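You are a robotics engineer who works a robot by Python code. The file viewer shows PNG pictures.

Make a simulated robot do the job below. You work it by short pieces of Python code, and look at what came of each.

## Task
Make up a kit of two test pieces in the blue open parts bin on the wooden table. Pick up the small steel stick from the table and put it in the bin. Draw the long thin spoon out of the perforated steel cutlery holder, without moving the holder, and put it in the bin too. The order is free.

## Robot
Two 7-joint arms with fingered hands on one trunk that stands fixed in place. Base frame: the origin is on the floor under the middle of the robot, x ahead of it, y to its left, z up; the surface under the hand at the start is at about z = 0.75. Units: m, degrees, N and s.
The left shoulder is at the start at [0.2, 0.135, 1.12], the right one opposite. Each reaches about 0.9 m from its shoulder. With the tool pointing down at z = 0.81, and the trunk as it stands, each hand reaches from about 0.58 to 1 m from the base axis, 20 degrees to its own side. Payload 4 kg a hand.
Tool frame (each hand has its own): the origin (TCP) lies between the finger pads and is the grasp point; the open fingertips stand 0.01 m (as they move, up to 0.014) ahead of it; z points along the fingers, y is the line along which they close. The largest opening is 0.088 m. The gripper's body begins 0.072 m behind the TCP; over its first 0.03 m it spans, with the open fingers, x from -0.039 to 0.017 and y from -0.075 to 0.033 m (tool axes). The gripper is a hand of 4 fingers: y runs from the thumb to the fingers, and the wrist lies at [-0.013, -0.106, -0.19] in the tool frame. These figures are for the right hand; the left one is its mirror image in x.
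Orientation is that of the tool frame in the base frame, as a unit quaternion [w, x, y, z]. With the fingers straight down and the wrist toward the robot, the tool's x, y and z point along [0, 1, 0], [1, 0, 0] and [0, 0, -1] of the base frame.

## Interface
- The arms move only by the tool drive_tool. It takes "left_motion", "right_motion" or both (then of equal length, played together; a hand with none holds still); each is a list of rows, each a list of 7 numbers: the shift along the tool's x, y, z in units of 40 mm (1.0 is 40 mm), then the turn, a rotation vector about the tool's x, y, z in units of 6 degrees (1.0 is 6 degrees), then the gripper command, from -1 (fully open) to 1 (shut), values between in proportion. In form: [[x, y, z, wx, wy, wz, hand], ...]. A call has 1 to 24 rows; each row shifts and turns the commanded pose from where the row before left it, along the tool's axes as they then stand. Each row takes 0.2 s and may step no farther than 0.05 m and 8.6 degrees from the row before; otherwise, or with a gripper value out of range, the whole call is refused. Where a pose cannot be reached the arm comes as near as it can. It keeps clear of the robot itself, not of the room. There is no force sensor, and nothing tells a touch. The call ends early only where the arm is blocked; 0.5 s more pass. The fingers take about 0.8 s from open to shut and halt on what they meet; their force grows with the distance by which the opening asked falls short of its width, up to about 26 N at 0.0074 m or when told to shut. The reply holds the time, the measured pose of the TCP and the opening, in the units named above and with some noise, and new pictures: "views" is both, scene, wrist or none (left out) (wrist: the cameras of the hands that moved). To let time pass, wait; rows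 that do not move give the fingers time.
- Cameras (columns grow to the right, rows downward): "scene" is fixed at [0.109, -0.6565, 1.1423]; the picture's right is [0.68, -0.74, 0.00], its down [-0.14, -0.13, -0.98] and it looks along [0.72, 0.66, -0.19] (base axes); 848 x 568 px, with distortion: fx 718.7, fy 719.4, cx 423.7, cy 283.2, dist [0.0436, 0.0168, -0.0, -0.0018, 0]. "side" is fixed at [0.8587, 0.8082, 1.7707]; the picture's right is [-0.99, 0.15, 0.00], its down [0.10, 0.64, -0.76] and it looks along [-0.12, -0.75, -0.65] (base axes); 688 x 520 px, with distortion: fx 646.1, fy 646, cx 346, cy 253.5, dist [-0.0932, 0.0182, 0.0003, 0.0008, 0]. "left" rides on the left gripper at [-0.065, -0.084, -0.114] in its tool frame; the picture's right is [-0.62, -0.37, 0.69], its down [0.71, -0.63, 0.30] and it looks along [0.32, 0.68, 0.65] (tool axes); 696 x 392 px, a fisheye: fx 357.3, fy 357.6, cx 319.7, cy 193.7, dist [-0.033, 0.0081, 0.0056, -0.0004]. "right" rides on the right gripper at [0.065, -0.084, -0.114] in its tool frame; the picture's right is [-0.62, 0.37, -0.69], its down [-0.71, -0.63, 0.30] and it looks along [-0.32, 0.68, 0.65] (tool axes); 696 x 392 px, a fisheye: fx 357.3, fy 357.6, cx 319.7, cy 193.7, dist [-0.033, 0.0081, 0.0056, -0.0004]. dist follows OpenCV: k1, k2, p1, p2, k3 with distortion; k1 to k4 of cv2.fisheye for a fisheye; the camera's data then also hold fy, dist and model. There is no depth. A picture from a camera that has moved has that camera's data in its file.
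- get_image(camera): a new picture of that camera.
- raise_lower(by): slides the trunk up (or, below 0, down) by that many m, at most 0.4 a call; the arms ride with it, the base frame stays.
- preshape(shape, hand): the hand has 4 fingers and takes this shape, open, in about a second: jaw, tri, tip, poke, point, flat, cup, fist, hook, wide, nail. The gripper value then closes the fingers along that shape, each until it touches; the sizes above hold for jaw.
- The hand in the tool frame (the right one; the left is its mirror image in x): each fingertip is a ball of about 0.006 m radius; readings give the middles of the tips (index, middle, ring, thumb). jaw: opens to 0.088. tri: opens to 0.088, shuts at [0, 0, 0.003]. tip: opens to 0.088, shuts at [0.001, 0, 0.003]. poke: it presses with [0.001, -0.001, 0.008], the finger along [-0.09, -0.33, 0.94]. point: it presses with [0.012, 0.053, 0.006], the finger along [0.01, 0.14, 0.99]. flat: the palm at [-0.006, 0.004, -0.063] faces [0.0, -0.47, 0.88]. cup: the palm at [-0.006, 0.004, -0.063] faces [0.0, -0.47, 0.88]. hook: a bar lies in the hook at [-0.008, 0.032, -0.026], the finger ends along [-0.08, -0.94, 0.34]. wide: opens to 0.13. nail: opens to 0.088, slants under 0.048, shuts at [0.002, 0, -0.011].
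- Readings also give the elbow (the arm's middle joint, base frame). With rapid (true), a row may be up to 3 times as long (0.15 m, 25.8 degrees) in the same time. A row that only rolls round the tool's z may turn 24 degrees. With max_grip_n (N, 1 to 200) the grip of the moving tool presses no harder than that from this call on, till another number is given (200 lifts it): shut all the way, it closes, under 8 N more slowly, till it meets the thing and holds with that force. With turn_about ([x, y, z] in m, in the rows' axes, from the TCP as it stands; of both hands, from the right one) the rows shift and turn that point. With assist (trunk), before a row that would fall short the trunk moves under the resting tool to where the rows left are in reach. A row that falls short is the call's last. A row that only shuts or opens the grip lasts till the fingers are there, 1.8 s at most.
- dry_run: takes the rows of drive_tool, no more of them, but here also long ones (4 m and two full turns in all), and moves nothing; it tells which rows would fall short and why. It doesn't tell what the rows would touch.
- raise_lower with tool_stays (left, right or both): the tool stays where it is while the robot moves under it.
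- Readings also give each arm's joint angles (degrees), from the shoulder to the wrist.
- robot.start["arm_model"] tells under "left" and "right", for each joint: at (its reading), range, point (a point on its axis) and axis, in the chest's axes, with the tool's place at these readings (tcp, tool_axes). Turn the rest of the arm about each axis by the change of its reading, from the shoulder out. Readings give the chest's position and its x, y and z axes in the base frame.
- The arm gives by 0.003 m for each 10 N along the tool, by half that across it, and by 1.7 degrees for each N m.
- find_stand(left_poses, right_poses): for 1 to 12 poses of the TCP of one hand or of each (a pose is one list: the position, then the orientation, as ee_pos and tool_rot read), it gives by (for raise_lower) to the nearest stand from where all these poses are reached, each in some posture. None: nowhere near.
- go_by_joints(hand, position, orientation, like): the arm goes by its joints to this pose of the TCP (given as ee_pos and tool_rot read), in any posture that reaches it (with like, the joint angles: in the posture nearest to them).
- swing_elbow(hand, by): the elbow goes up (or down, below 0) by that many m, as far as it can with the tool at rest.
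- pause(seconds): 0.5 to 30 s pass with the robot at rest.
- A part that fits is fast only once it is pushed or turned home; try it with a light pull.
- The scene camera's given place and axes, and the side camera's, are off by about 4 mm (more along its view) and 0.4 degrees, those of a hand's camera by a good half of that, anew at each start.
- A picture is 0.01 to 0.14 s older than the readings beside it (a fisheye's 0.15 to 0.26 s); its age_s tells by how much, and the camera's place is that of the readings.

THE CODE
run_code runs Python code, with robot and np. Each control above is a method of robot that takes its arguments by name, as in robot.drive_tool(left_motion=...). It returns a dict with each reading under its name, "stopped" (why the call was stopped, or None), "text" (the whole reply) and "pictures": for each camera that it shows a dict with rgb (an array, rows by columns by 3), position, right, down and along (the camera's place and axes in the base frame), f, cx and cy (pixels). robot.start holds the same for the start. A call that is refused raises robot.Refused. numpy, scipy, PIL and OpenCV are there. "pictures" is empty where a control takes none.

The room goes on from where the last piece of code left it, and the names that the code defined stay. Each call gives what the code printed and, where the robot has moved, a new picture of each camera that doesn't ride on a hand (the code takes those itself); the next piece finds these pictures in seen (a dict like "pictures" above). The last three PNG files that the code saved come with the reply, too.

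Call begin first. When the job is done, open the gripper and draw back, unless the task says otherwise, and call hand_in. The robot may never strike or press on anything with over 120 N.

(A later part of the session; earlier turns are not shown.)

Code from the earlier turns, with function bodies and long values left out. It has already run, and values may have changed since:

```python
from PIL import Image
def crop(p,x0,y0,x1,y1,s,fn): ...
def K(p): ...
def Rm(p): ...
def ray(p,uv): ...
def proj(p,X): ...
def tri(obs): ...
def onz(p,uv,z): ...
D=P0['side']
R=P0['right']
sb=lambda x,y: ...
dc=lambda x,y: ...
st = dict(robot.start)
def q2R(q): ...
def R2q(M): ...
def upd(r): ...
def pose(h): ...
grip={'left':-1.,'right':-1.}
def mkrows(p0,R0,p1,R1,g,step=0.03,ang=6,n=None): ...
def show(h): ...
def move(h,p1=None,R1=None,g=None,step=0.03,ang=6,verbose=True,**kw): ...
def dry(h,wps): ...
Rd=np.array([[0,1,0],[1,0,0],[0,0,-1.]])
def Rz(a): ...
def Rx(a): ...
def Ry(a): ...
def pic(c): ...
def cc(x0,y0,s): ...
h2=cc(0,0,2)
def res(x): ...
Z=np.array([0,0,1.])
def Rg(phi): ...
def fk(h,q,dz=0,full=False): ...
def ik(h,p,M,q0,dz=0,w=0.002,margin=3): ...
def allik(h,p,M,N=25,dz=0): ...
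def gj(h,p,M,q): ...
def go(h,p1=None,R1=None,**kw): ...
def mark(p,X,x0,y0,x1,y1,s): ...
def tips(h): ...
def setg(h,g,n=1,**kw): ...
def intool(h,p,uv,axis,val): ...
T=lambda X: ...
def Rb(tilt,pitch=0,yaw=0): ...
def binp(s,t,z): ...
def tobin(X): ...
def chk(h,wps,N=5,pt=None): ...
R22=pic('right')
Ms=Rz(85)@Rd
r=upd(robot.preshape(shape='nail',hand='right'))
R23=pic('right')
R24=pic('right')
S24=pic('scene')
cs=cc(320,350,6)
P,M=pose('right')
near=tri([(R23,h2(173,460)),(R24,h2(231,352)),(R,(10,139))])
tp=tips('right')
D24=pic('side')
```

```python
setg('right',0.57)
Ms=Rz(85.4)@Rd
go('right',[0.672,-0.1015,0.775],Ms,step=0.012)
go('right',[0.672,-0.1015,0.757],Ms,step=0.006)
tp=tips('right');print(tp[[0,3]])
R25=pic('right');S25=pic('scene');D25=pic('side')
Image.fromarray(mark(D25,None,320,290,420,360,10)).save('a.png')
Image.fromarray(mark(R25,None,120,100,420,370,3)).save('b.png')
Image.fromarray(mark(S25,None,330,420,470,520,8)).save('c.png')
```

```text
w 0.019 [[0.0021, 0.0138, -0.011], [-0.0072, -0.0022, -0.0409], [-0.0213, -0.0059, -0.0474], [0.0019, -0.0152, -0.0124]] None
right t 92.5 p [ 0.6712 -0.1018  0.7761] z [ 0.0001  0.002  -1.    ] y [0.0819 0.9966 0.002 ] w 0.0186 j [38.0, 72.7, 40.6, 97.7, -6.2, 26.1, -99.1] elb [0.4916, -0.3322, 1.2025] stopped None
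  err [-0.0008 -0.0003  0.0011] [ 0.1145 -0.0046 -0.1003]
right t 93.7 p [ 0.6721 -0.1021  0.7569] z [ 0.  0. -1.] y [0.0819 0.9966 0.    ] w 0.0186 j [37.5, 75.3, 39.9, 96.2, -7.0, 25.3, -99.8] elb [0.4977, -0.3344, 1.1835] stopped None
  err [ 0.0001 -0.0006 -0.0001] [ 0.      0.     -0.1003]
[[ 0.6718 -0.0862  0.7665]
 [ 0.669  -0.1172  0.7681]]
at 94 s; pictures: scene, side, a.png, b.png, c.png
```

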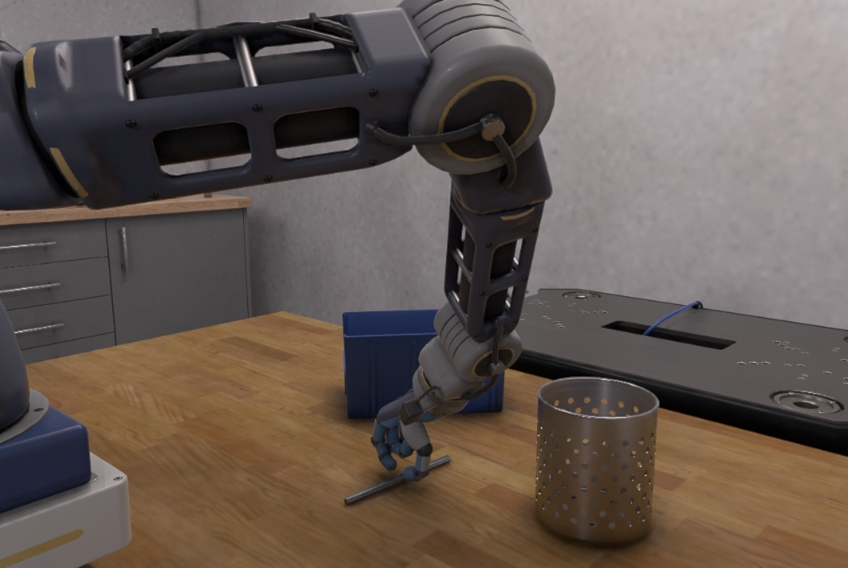

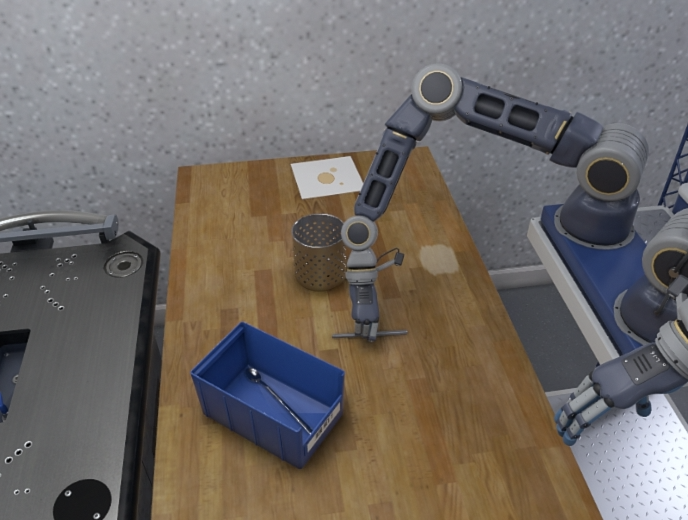

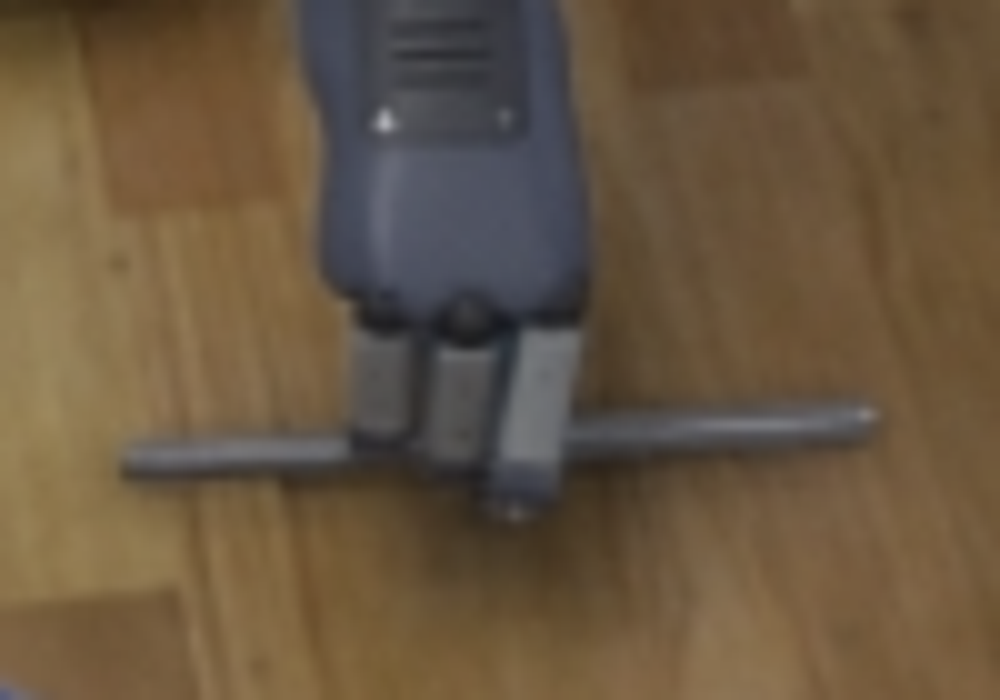

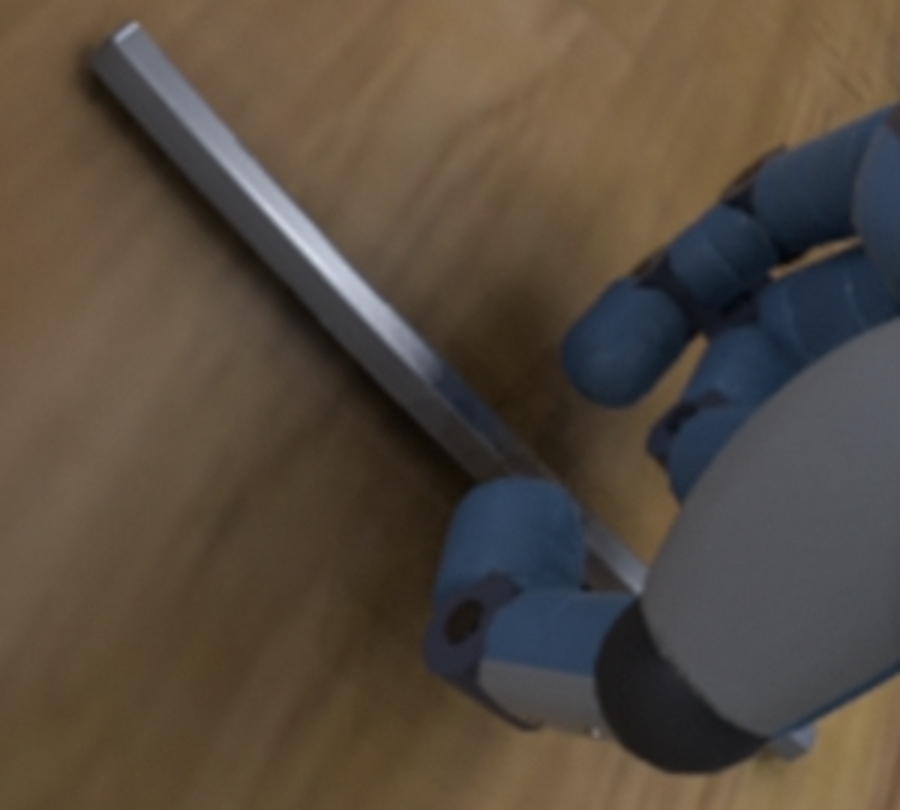

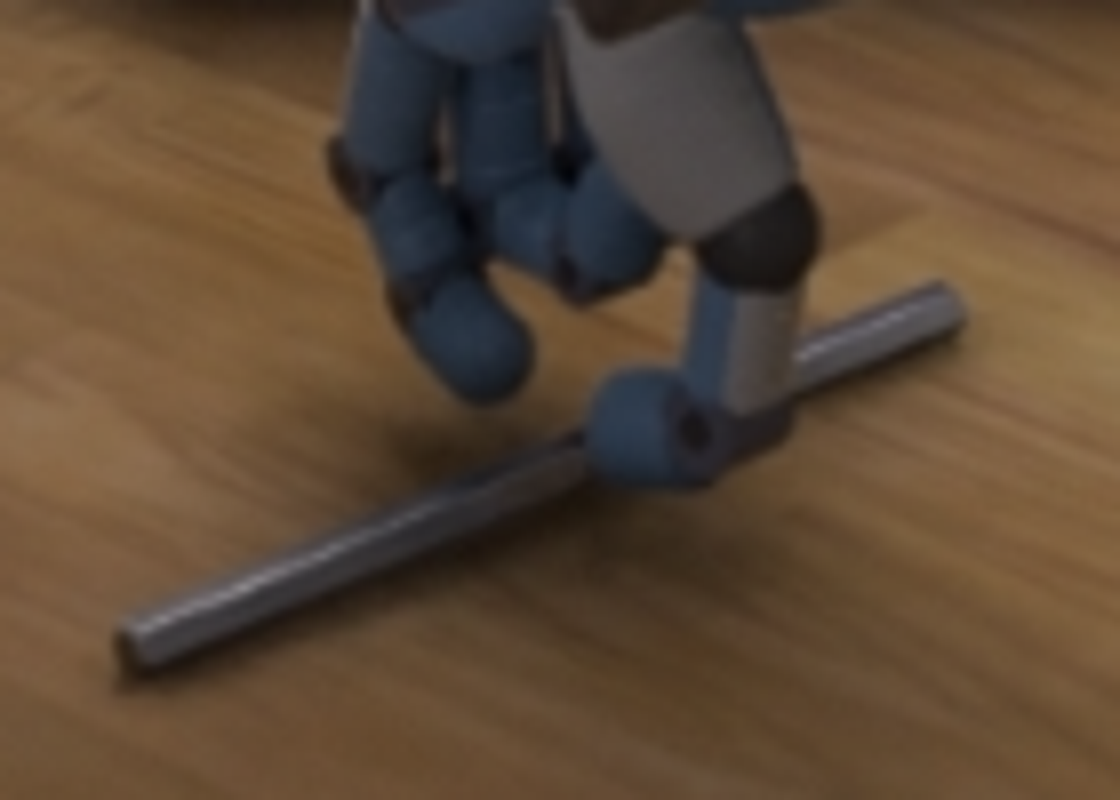

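```python
def step(h,d,**kw):
    P,M=pose(h);dd=M.T@np.array(d,float)/0.04
    r=upd(robot.drive_tool(**{h+'_motion':[[*map(float,dd),0,0,0,grip[h]]]},**kw))
    P,M=pose(h);ft=np.array(st[h+'_fingertips']);print(P,M[:,2],ft[0],ft[3],st[h+'_grip_width'],r['stopped'])
step('right',[0.001,0,-0.004])
ims=[]
for i in range(3):
    step('right',[0,0,-0.002])
    ims.append(mark(pic('scene'),None,365,440,445,500,8))
R26=pic('right')
Image.fromarray(np.hstack(ims)).save('a.png')
Image.fromarray(mark(R26,None,200,170,400,370,4)).save('b.png')
```

```text
[ 0.6712 -0.0999  0.7529] [ 0.0001  0.002  -1.    ] [ 0.0016  0.0158 -0.0096] [ 0.0019 -0.0153 -0.0112] 0.0186 None
[ 0.6726 -0.1012  0.7515] [ 0.0001  0.002  -1.    ] [ 0.0016  0.0158 -0.0096] [ 0.0019 -0.0153 -0.0112] 0.0186 None
[ 0.6728 -0.1009  0.7494] [ 0.  0. -1.] [ 0.0016  0.0158 -0.0096] [ 0.0019 -0.0153 -0.0112] 0.0186 None
[ 0.6722 -0.1011  0.747 ] [ 0.0001  0.002  -1.    ] [ 0.0016  0.0158 -0.0096] [ 0.0019 -0.0153 -0.0112] 0.0186 None
at 96 s; pictures: scene, side, a.png, b.png
```

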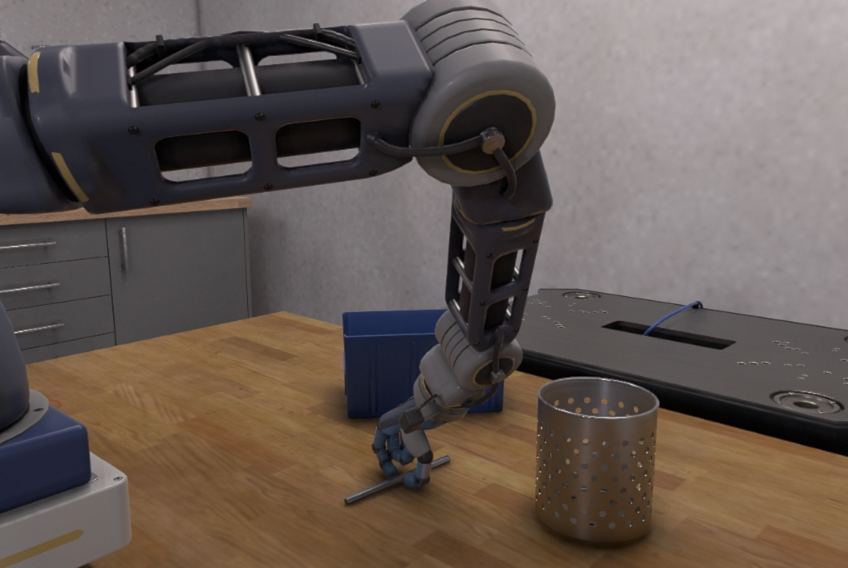

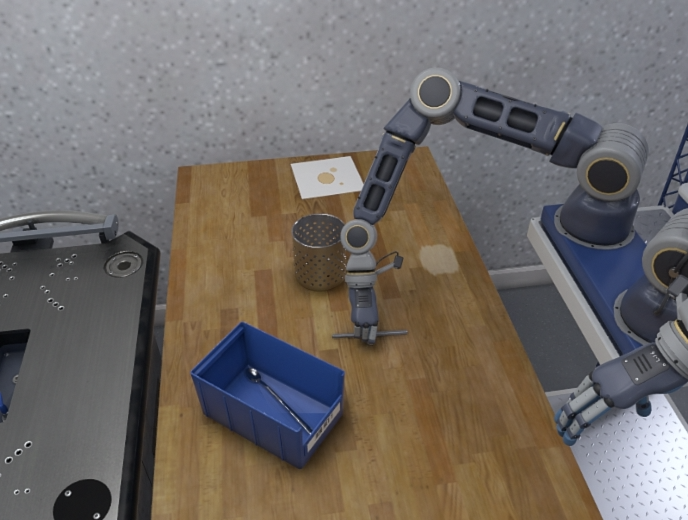

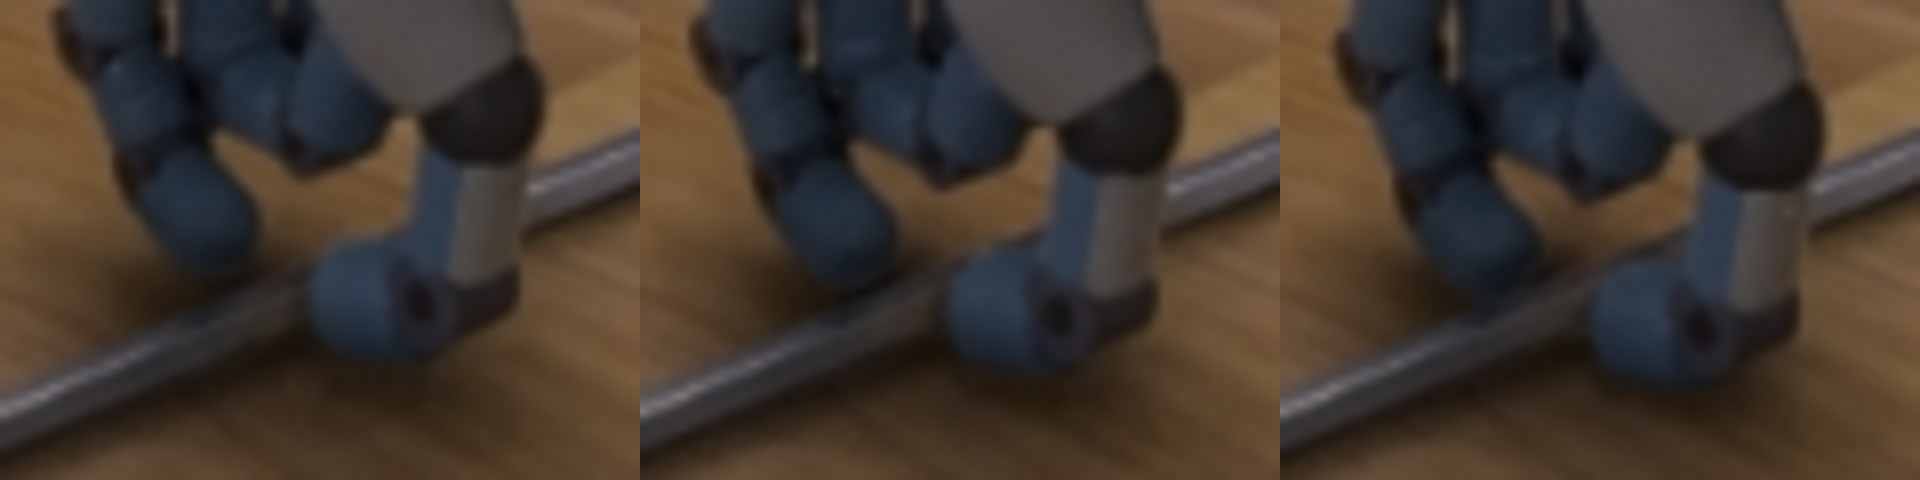

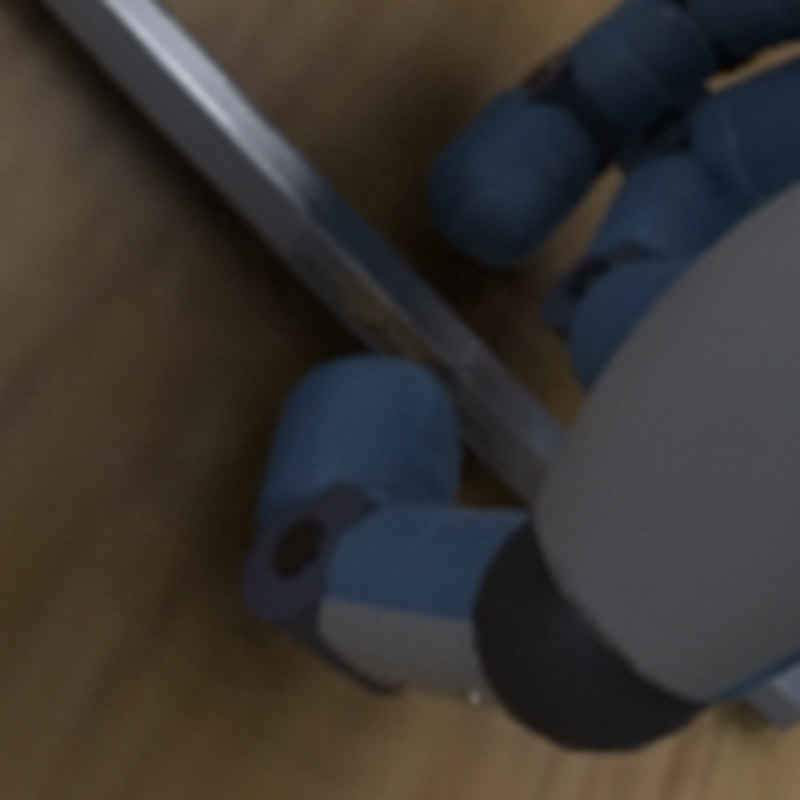

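```python
ims=[]
f0=np.array(st['right_fingertips'])
for i in range(3):
    step('right',[0,0,-0.0015])
    ims.append(mark(pic('scene'),None,365,440,445,500,8))
    if np.abs(np.array(st['right_fingertips'])-f0)[[0,3]].max()>1e-4: break
R27=pic('right')
Image.fromarray(np.hstack(ims)).save('a.png')
Image.fromarray(mark(R27,None,200,170,400,370,4)).save('b.png')
```

```text
[ 0.6725 -0.1     0.7447] [ 0.0001  0.002  -1.    ] [ 0.0016  0.0158 -0.0096] [ 0.0019 -0.0153 -0.0112] 0.0187 None
[ 0.6723 -0.0996  0.7453] [ 0.0001  0.002  -1.    ] [ 0.002   0.0156 -0.0111] [ 0.0019 -0.0153 -0.0112] 0.019 None
at 97 s; pictures: scene, side, a.png, b.png
```

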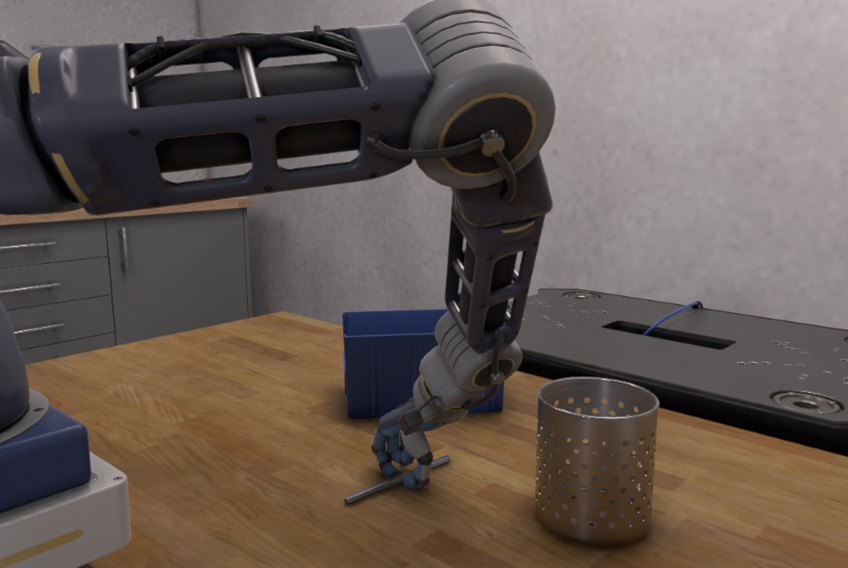

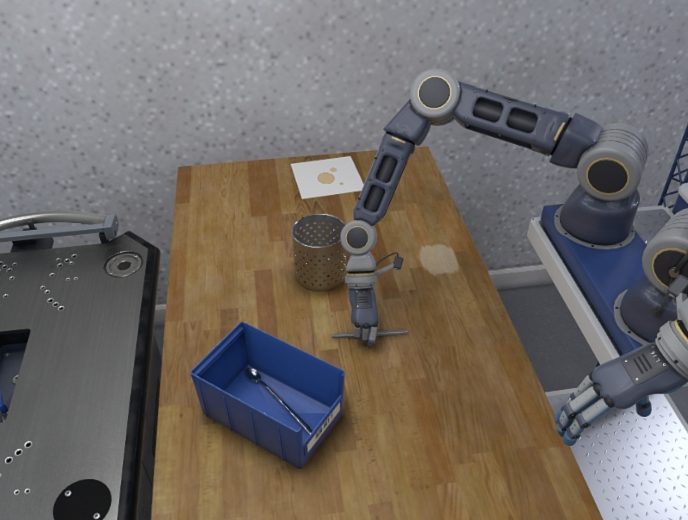

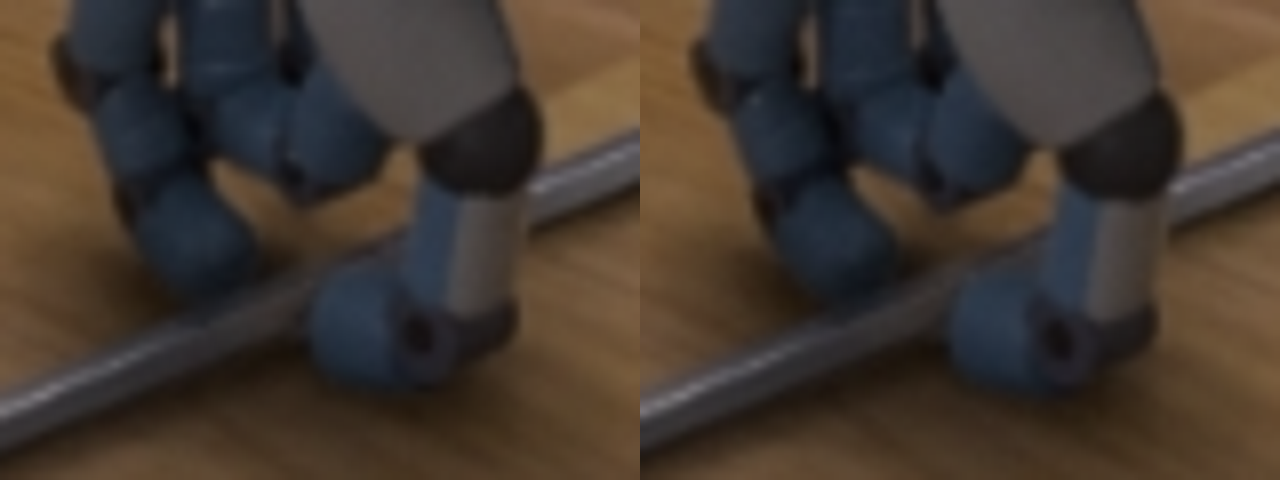

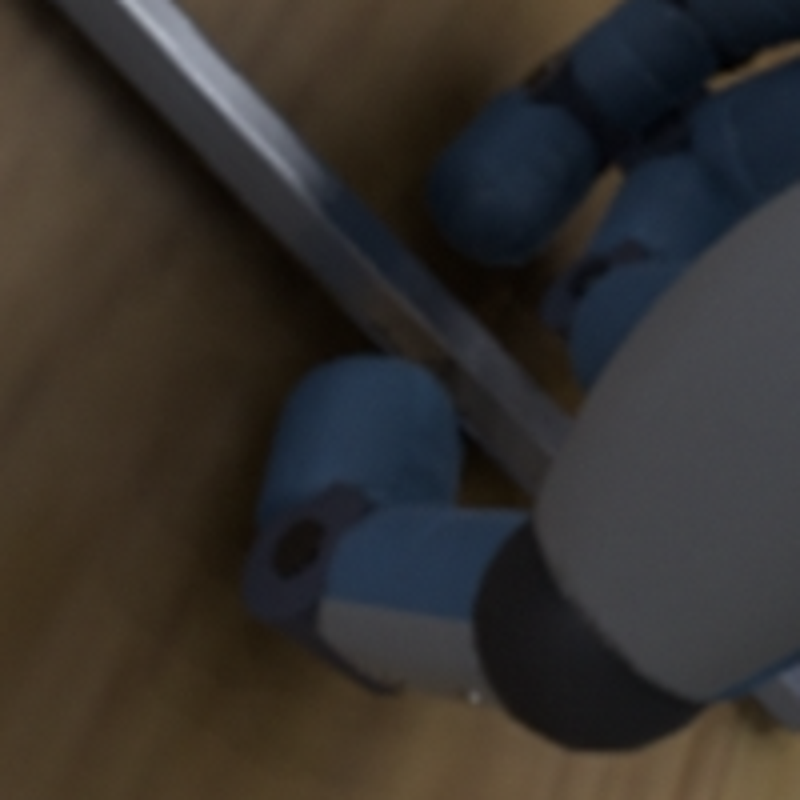

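```python
setg('right',1,max_grip_n=5)
R28=pic('right')
r=upd(robot.drive_tool(right_motion=[[0,0,-0.2,0,0,0,1]]*3));show('right');print(st['right_fingertips'])
R29=pic('right');S29=pic('scene')
Image.fromarray(np.hstack([mark(R28,None,120,100,420,370,3),mark(R29,None,120,100,420,370,3)])).save('b.png')
Image.fromarray(mark(S29,None,330,400,470,520,8)).save('c.png')
```

```text
w 0.0091 [[0.003, 0.0084, -0.0095], [-0.0065, -0.0025, -0.0396], [-0.021, -0.0061, -0.0462], [0.0017, -0.0106, -0.0107]] None
right t 98.5 p [ 0.673  -0.1011  0.767 ] z [-0.0019  0.0021 -1.    ] y [0.0839 0.9965 0.0019] w 0.005 j [37.7, 74.0, 40.4, 96.6, -6.8, 26.0, -99.1] elb [0.4931, -0.3315, 1.1914] stopped None
[[0.0026, 0.0057, -0.0111], [-0.0074, -0.0032, -0.0457], [-0.0207, -0.0056, -0.0522], [0.0017, -0.0098, -0.0118]]
at 98 s; pictures: scene, side, b.png, c.png
```

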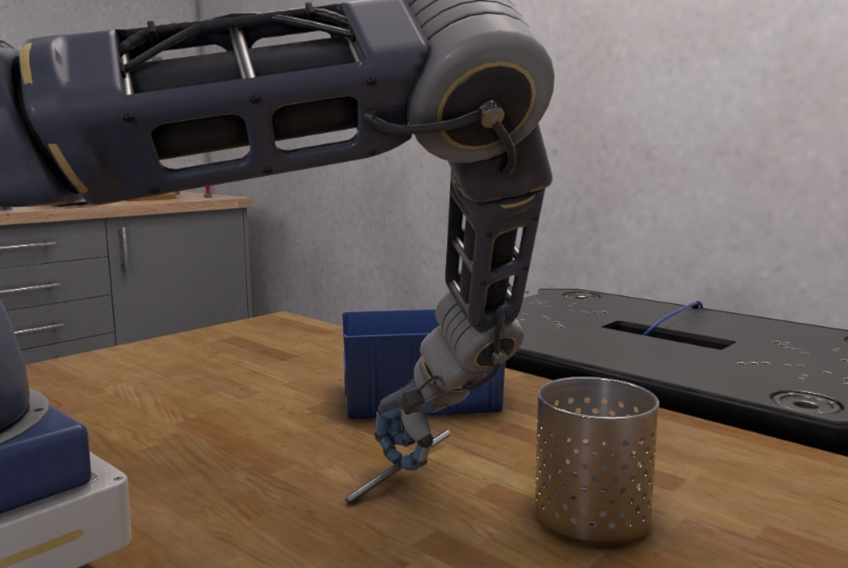

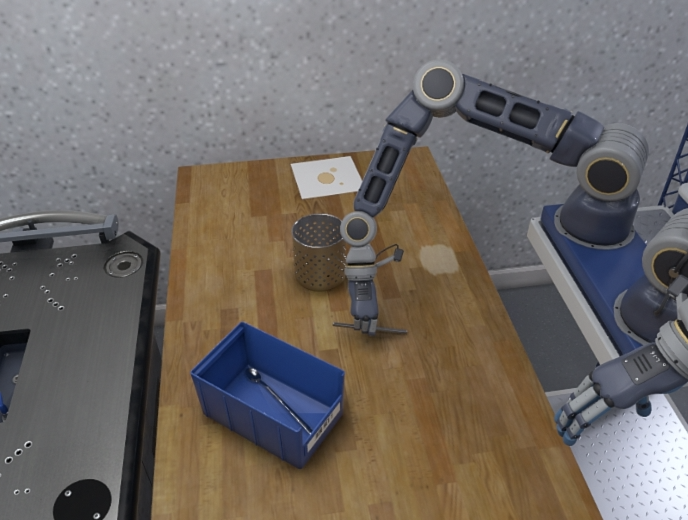

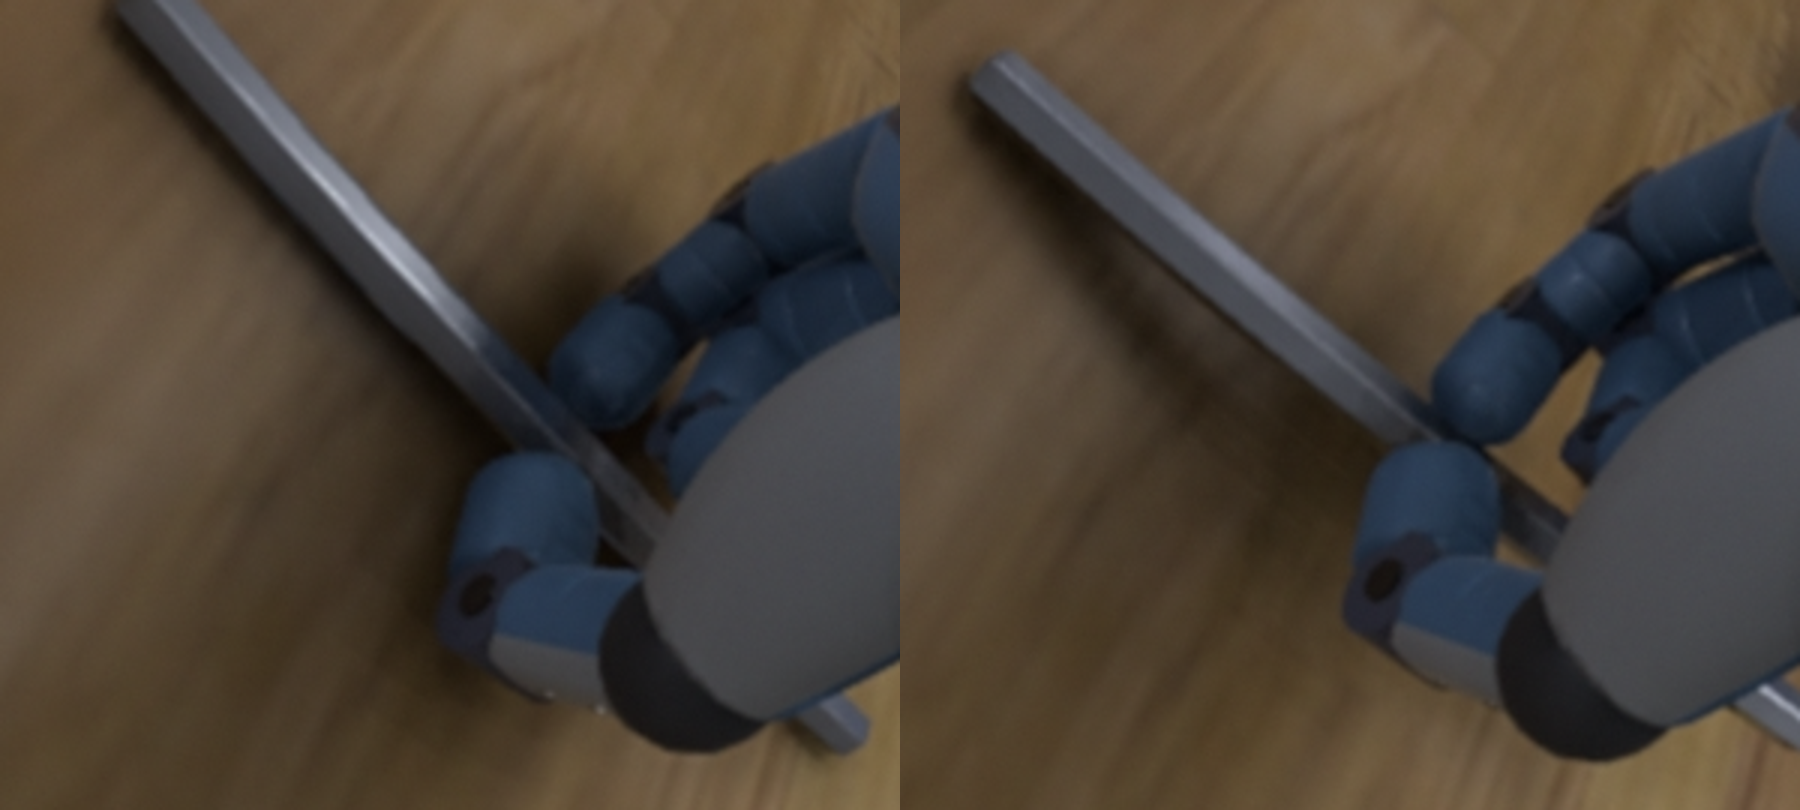

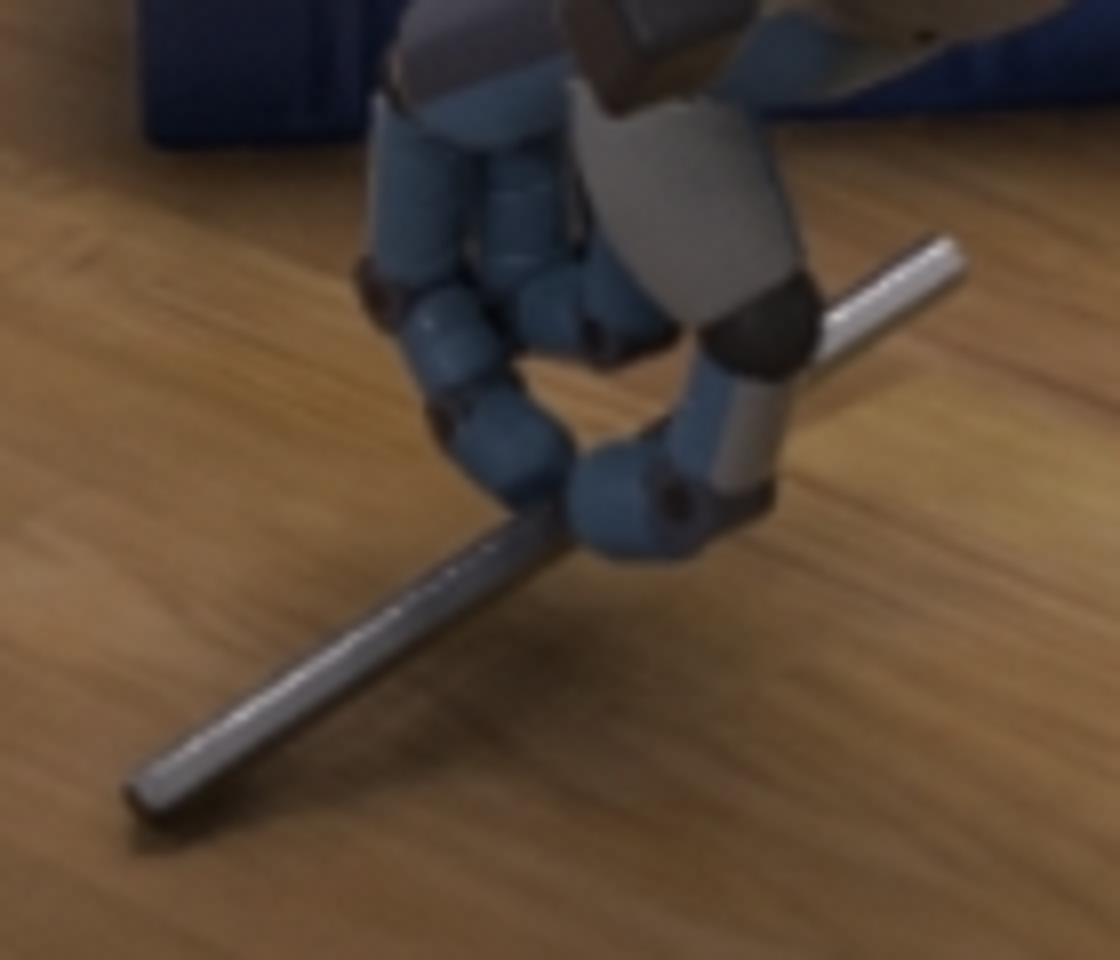

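```python
c3=cc(120,100,3);cs=cc(330,400,8)
D29=pic('side')
Image.fromarray(mark(D29,None,320,290,420,360,10)).save('a.png')
Image.fromarray(np.hstack([mark(R28,None,120,60,440,380,3),mark(R29,None,120,60,440,380,3)])).save('b.png')
n_=tri([(S29,cs(140,797)),(R29,c3(92,73))]);print(n_)
print('index',tri([(S29,cs(530,462)),(R29,c3(583,395))]),'thumb',tri([(S29,cs(615,495)),(R29,c3(535,500))]),tips('right')[[0,3]])
```

```text
(array([ 0.59  , -0.0996,  0.7601]), array([0.0003, 0.0003]))
index (array([ 0.6657, -0.0994,  0.783 ]), array([0.0003, 0.0003])) thumb (array([ 0.6649, -0.1175,  0.7838]), array([0.0003, 0.0003])) [[ 0.6709 -0.0952  0.7781]
 [ 0.6705 -0.1107  0.7788]]
at 98 s; pictures: a.png, b.png
```

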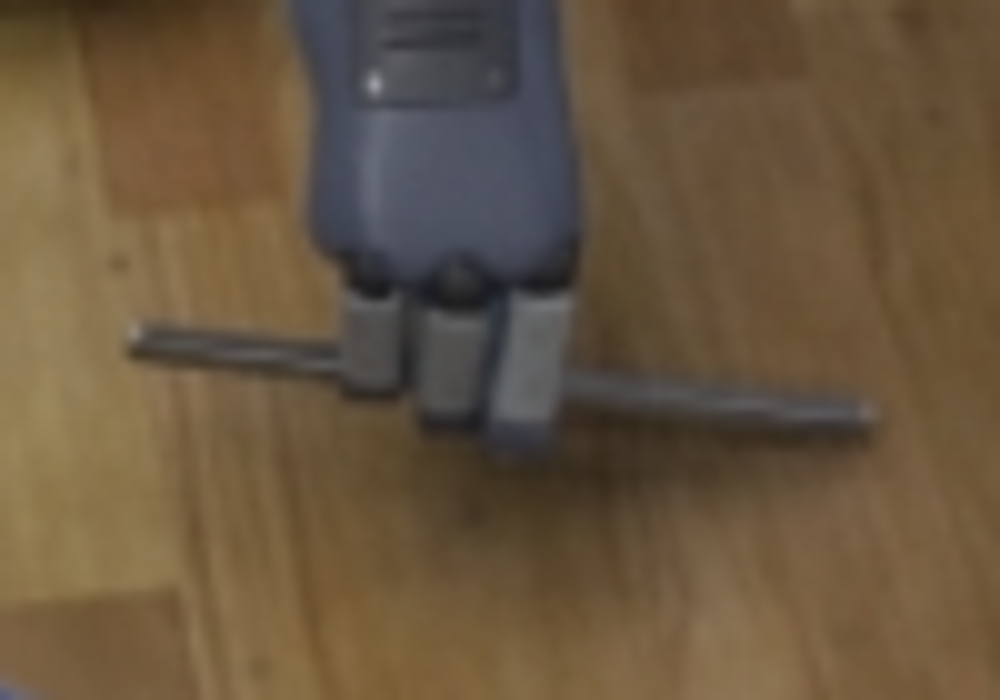

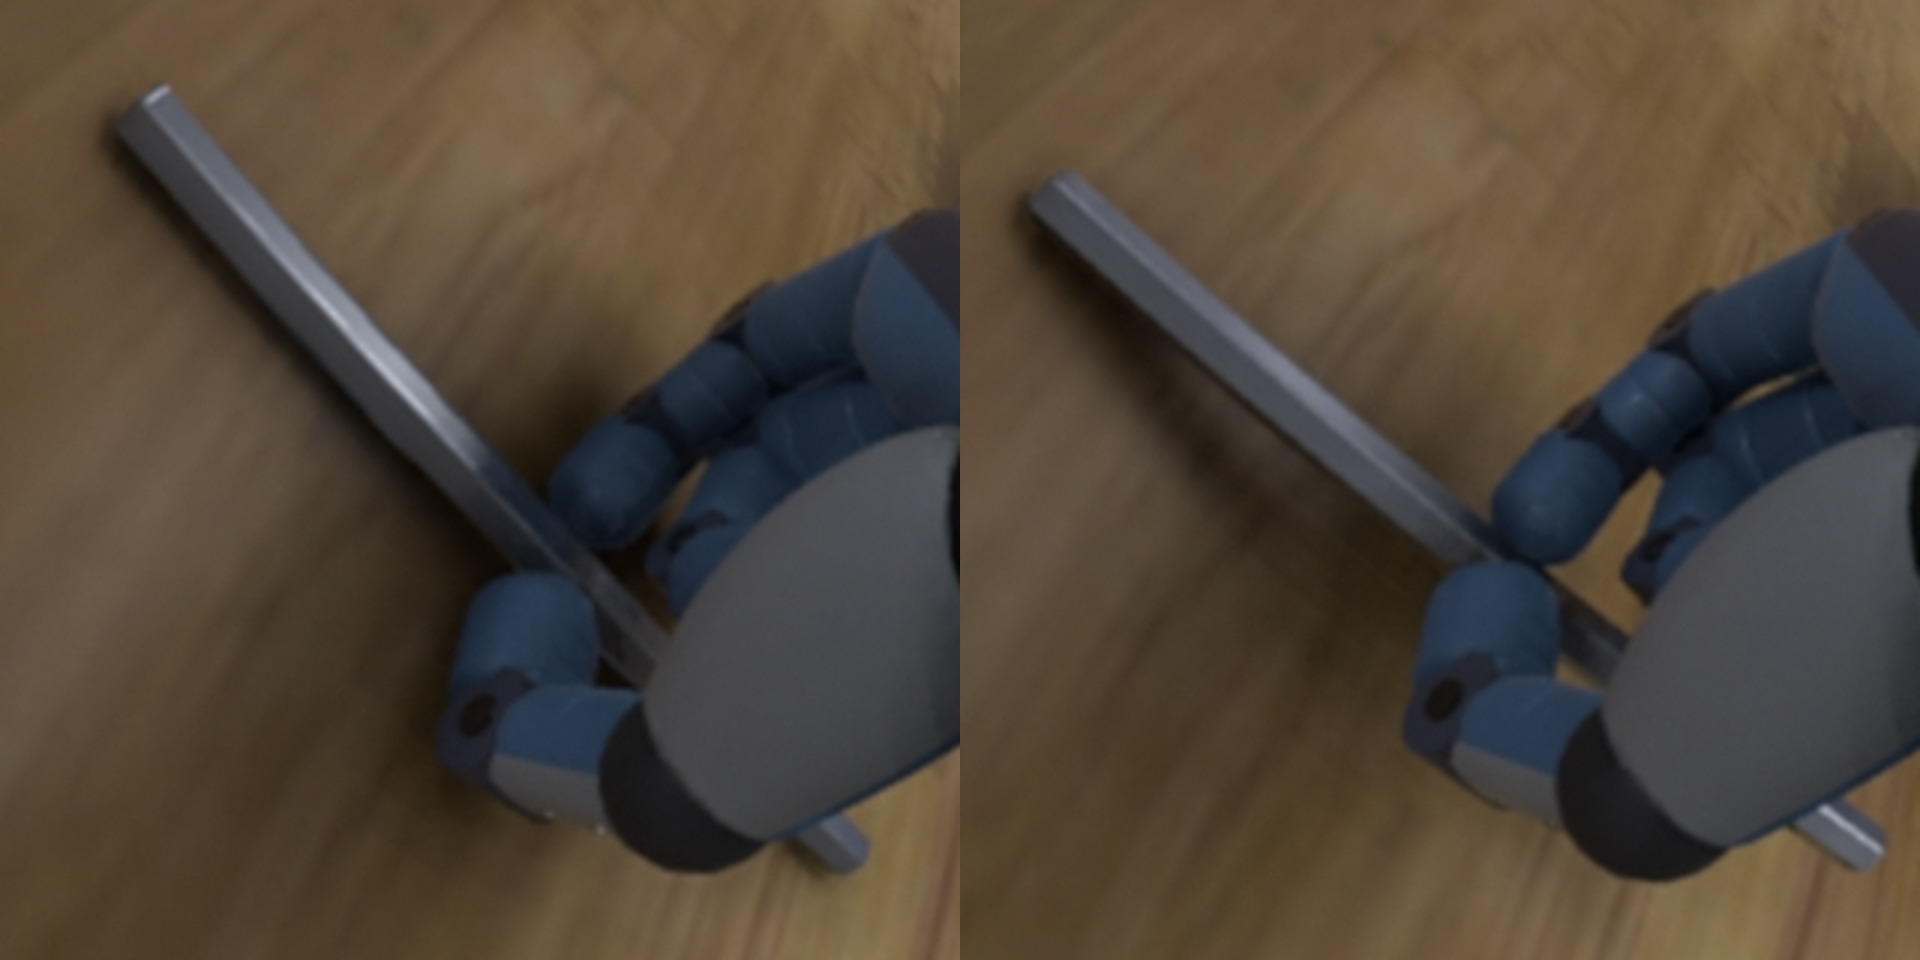

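```python
c3b=cc(120,60,3)
n_=tri([(S29,cs(140,797)),(R29,c3b(1052-960,190))]);f_=tri([(S29,cs(955,252)),(R29,c3b(1872-960,858))]);print(n_,f_,np.linalg.norm(n_[0]-f_[0]),(n_[0]+f_[0])/2)
S25n=tri([(S25,cc(330,420,8)(130,650)),(R25,c3(113,43))]);S25f=tri([(S25,cc(330,420,8)(955,303)),(R25,c3(805,745))]);print(S25n,S25f,(S25n[0]+S25f[0])/2)
print('tips at S25',tri([(S25,cc(330,420,8)(485,357)),(R25,c3(610,358))]),tri([(S25,cc(330,420,8)(637,425)),(R25,c3(520,535))]))
Image.fromarray(mark(R29,None,260,200,360,300,9)).save('a.png')
```

```text
(array([ 0.5898, -0.0995,  0.7603]), array([0.0005, 0.0005])) (array([ 0.7414, -0.1155,  0.7954]), array([0.0013, 0.0013])) 0.15640508944952122 [ 0.6656 -0.1075  0.7778]
(array([ 0.5873, -0.1004,  0.7596]), array([0.0004, 0.0004])) (array([ 0.7455, -0.1106,  0.7572]), array([0.0028, 0.0028])) [ 0.6664 -0.1055  0.7584]
tips at S25 (array([ 0.6619, -0.0932,  0.7741]), array([0.0009, 0.0009])) (array([ 0.6618, -0.1226,  0.7727]), array([0.0018, 0.0018]))
at 98 s; pictures: a.png
```

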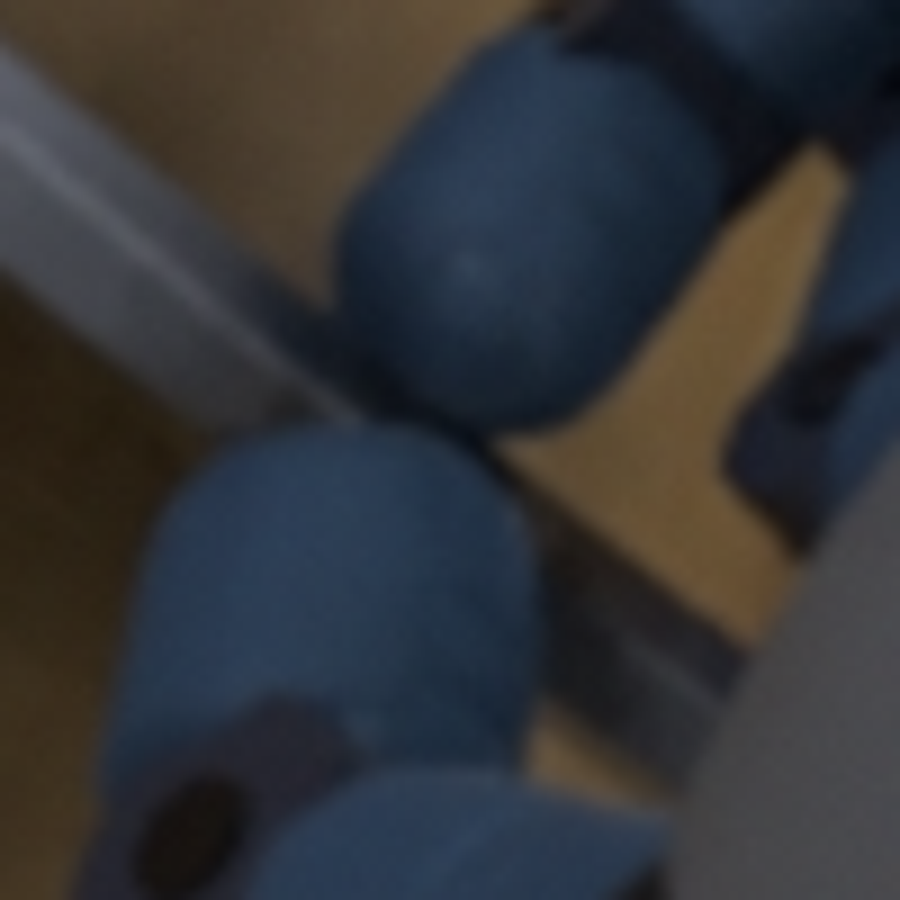

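```python
upd(robot.drive_tool(right_motion=[[0,0,0.1,0,0,0,1]]*6));show('right');print(st['right_fingertips'])
R30=pic('right')
setg('right',0.62)
step('right',[-0.001,0,0])
R31=pic('right')
setg('right',1,max_grip_n=5)
upd(robot.pause(seconds=1.0));show('right');print(st['right_fingertips'])
R32=pic('right');S32=pic('scene')
Image.fromarray(np.hstack([mark(x,None,260,200,360,300,6) for x in (R30,R31,R32)])).save('a.png')
Image.fromarray(mark(S32,None,330,400,470,520,8)).save('c.png')
```

```text
right t 100.1 p [ 0.6723 -0.1005  0.7477] z [ 0.0001  0.002  -1.    ] y [0.0819 0.9966 0.002 ] w 0.0052 j [37.3, 76.7, 39.8, 94.9, -7.6, 25.4, -100.0] elb [0.4987, -0.3314, 1.1774] stopped None
[[0.0037, 0.0057, -0.0114], [-0.0069, -0.0024, -0.048], [-0.0209, -0.0046, -0.0539], [0.0021, -0.0113, -0.0123]]
w 0.0181 [[0.0037, 0.0111, -0.0115], [-0.0069, -0.0024, -0.048], [-0.0209, -0.0046, -0.0539], [0.002, -0.017, -0.0125]] None
[ 0.6723 -0.1006  0.7448] [ 0.  0. -1.] [ 0.0037  0.0111 -0.0115] [ 0.002  -0.017  -0.0125] 0.0178 None
w 0.0049 [[0.0033, 0.0057, -0.0102], [-0.0065, -0.0025, -0.0405], [-0.0208, -0.0068, -0.0453], [0.0011, -0.0128, -0.0105]] None
right t 103.6 p [ 0.6722 -0.1002  0.7464] z [ 0.0001  0.002  -1.    ] y [0.0839 0.9965 0.002 ] w 0.004 j [37.2, 76.9, 39.7, 95.0, -7.6, 25.1, -100.0] elb [0.4959, -0.3305, 1.1739] stopped None
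[[0.0045, 0.0047, -0.0108], [-0.0074, -0.0032, -0.0474], [-0.0204, -0.0065, -0.0513], [0.0017, -0.0116, -0.0118]]
at 104 s; pictures: scene, side, a.png, c.png
```

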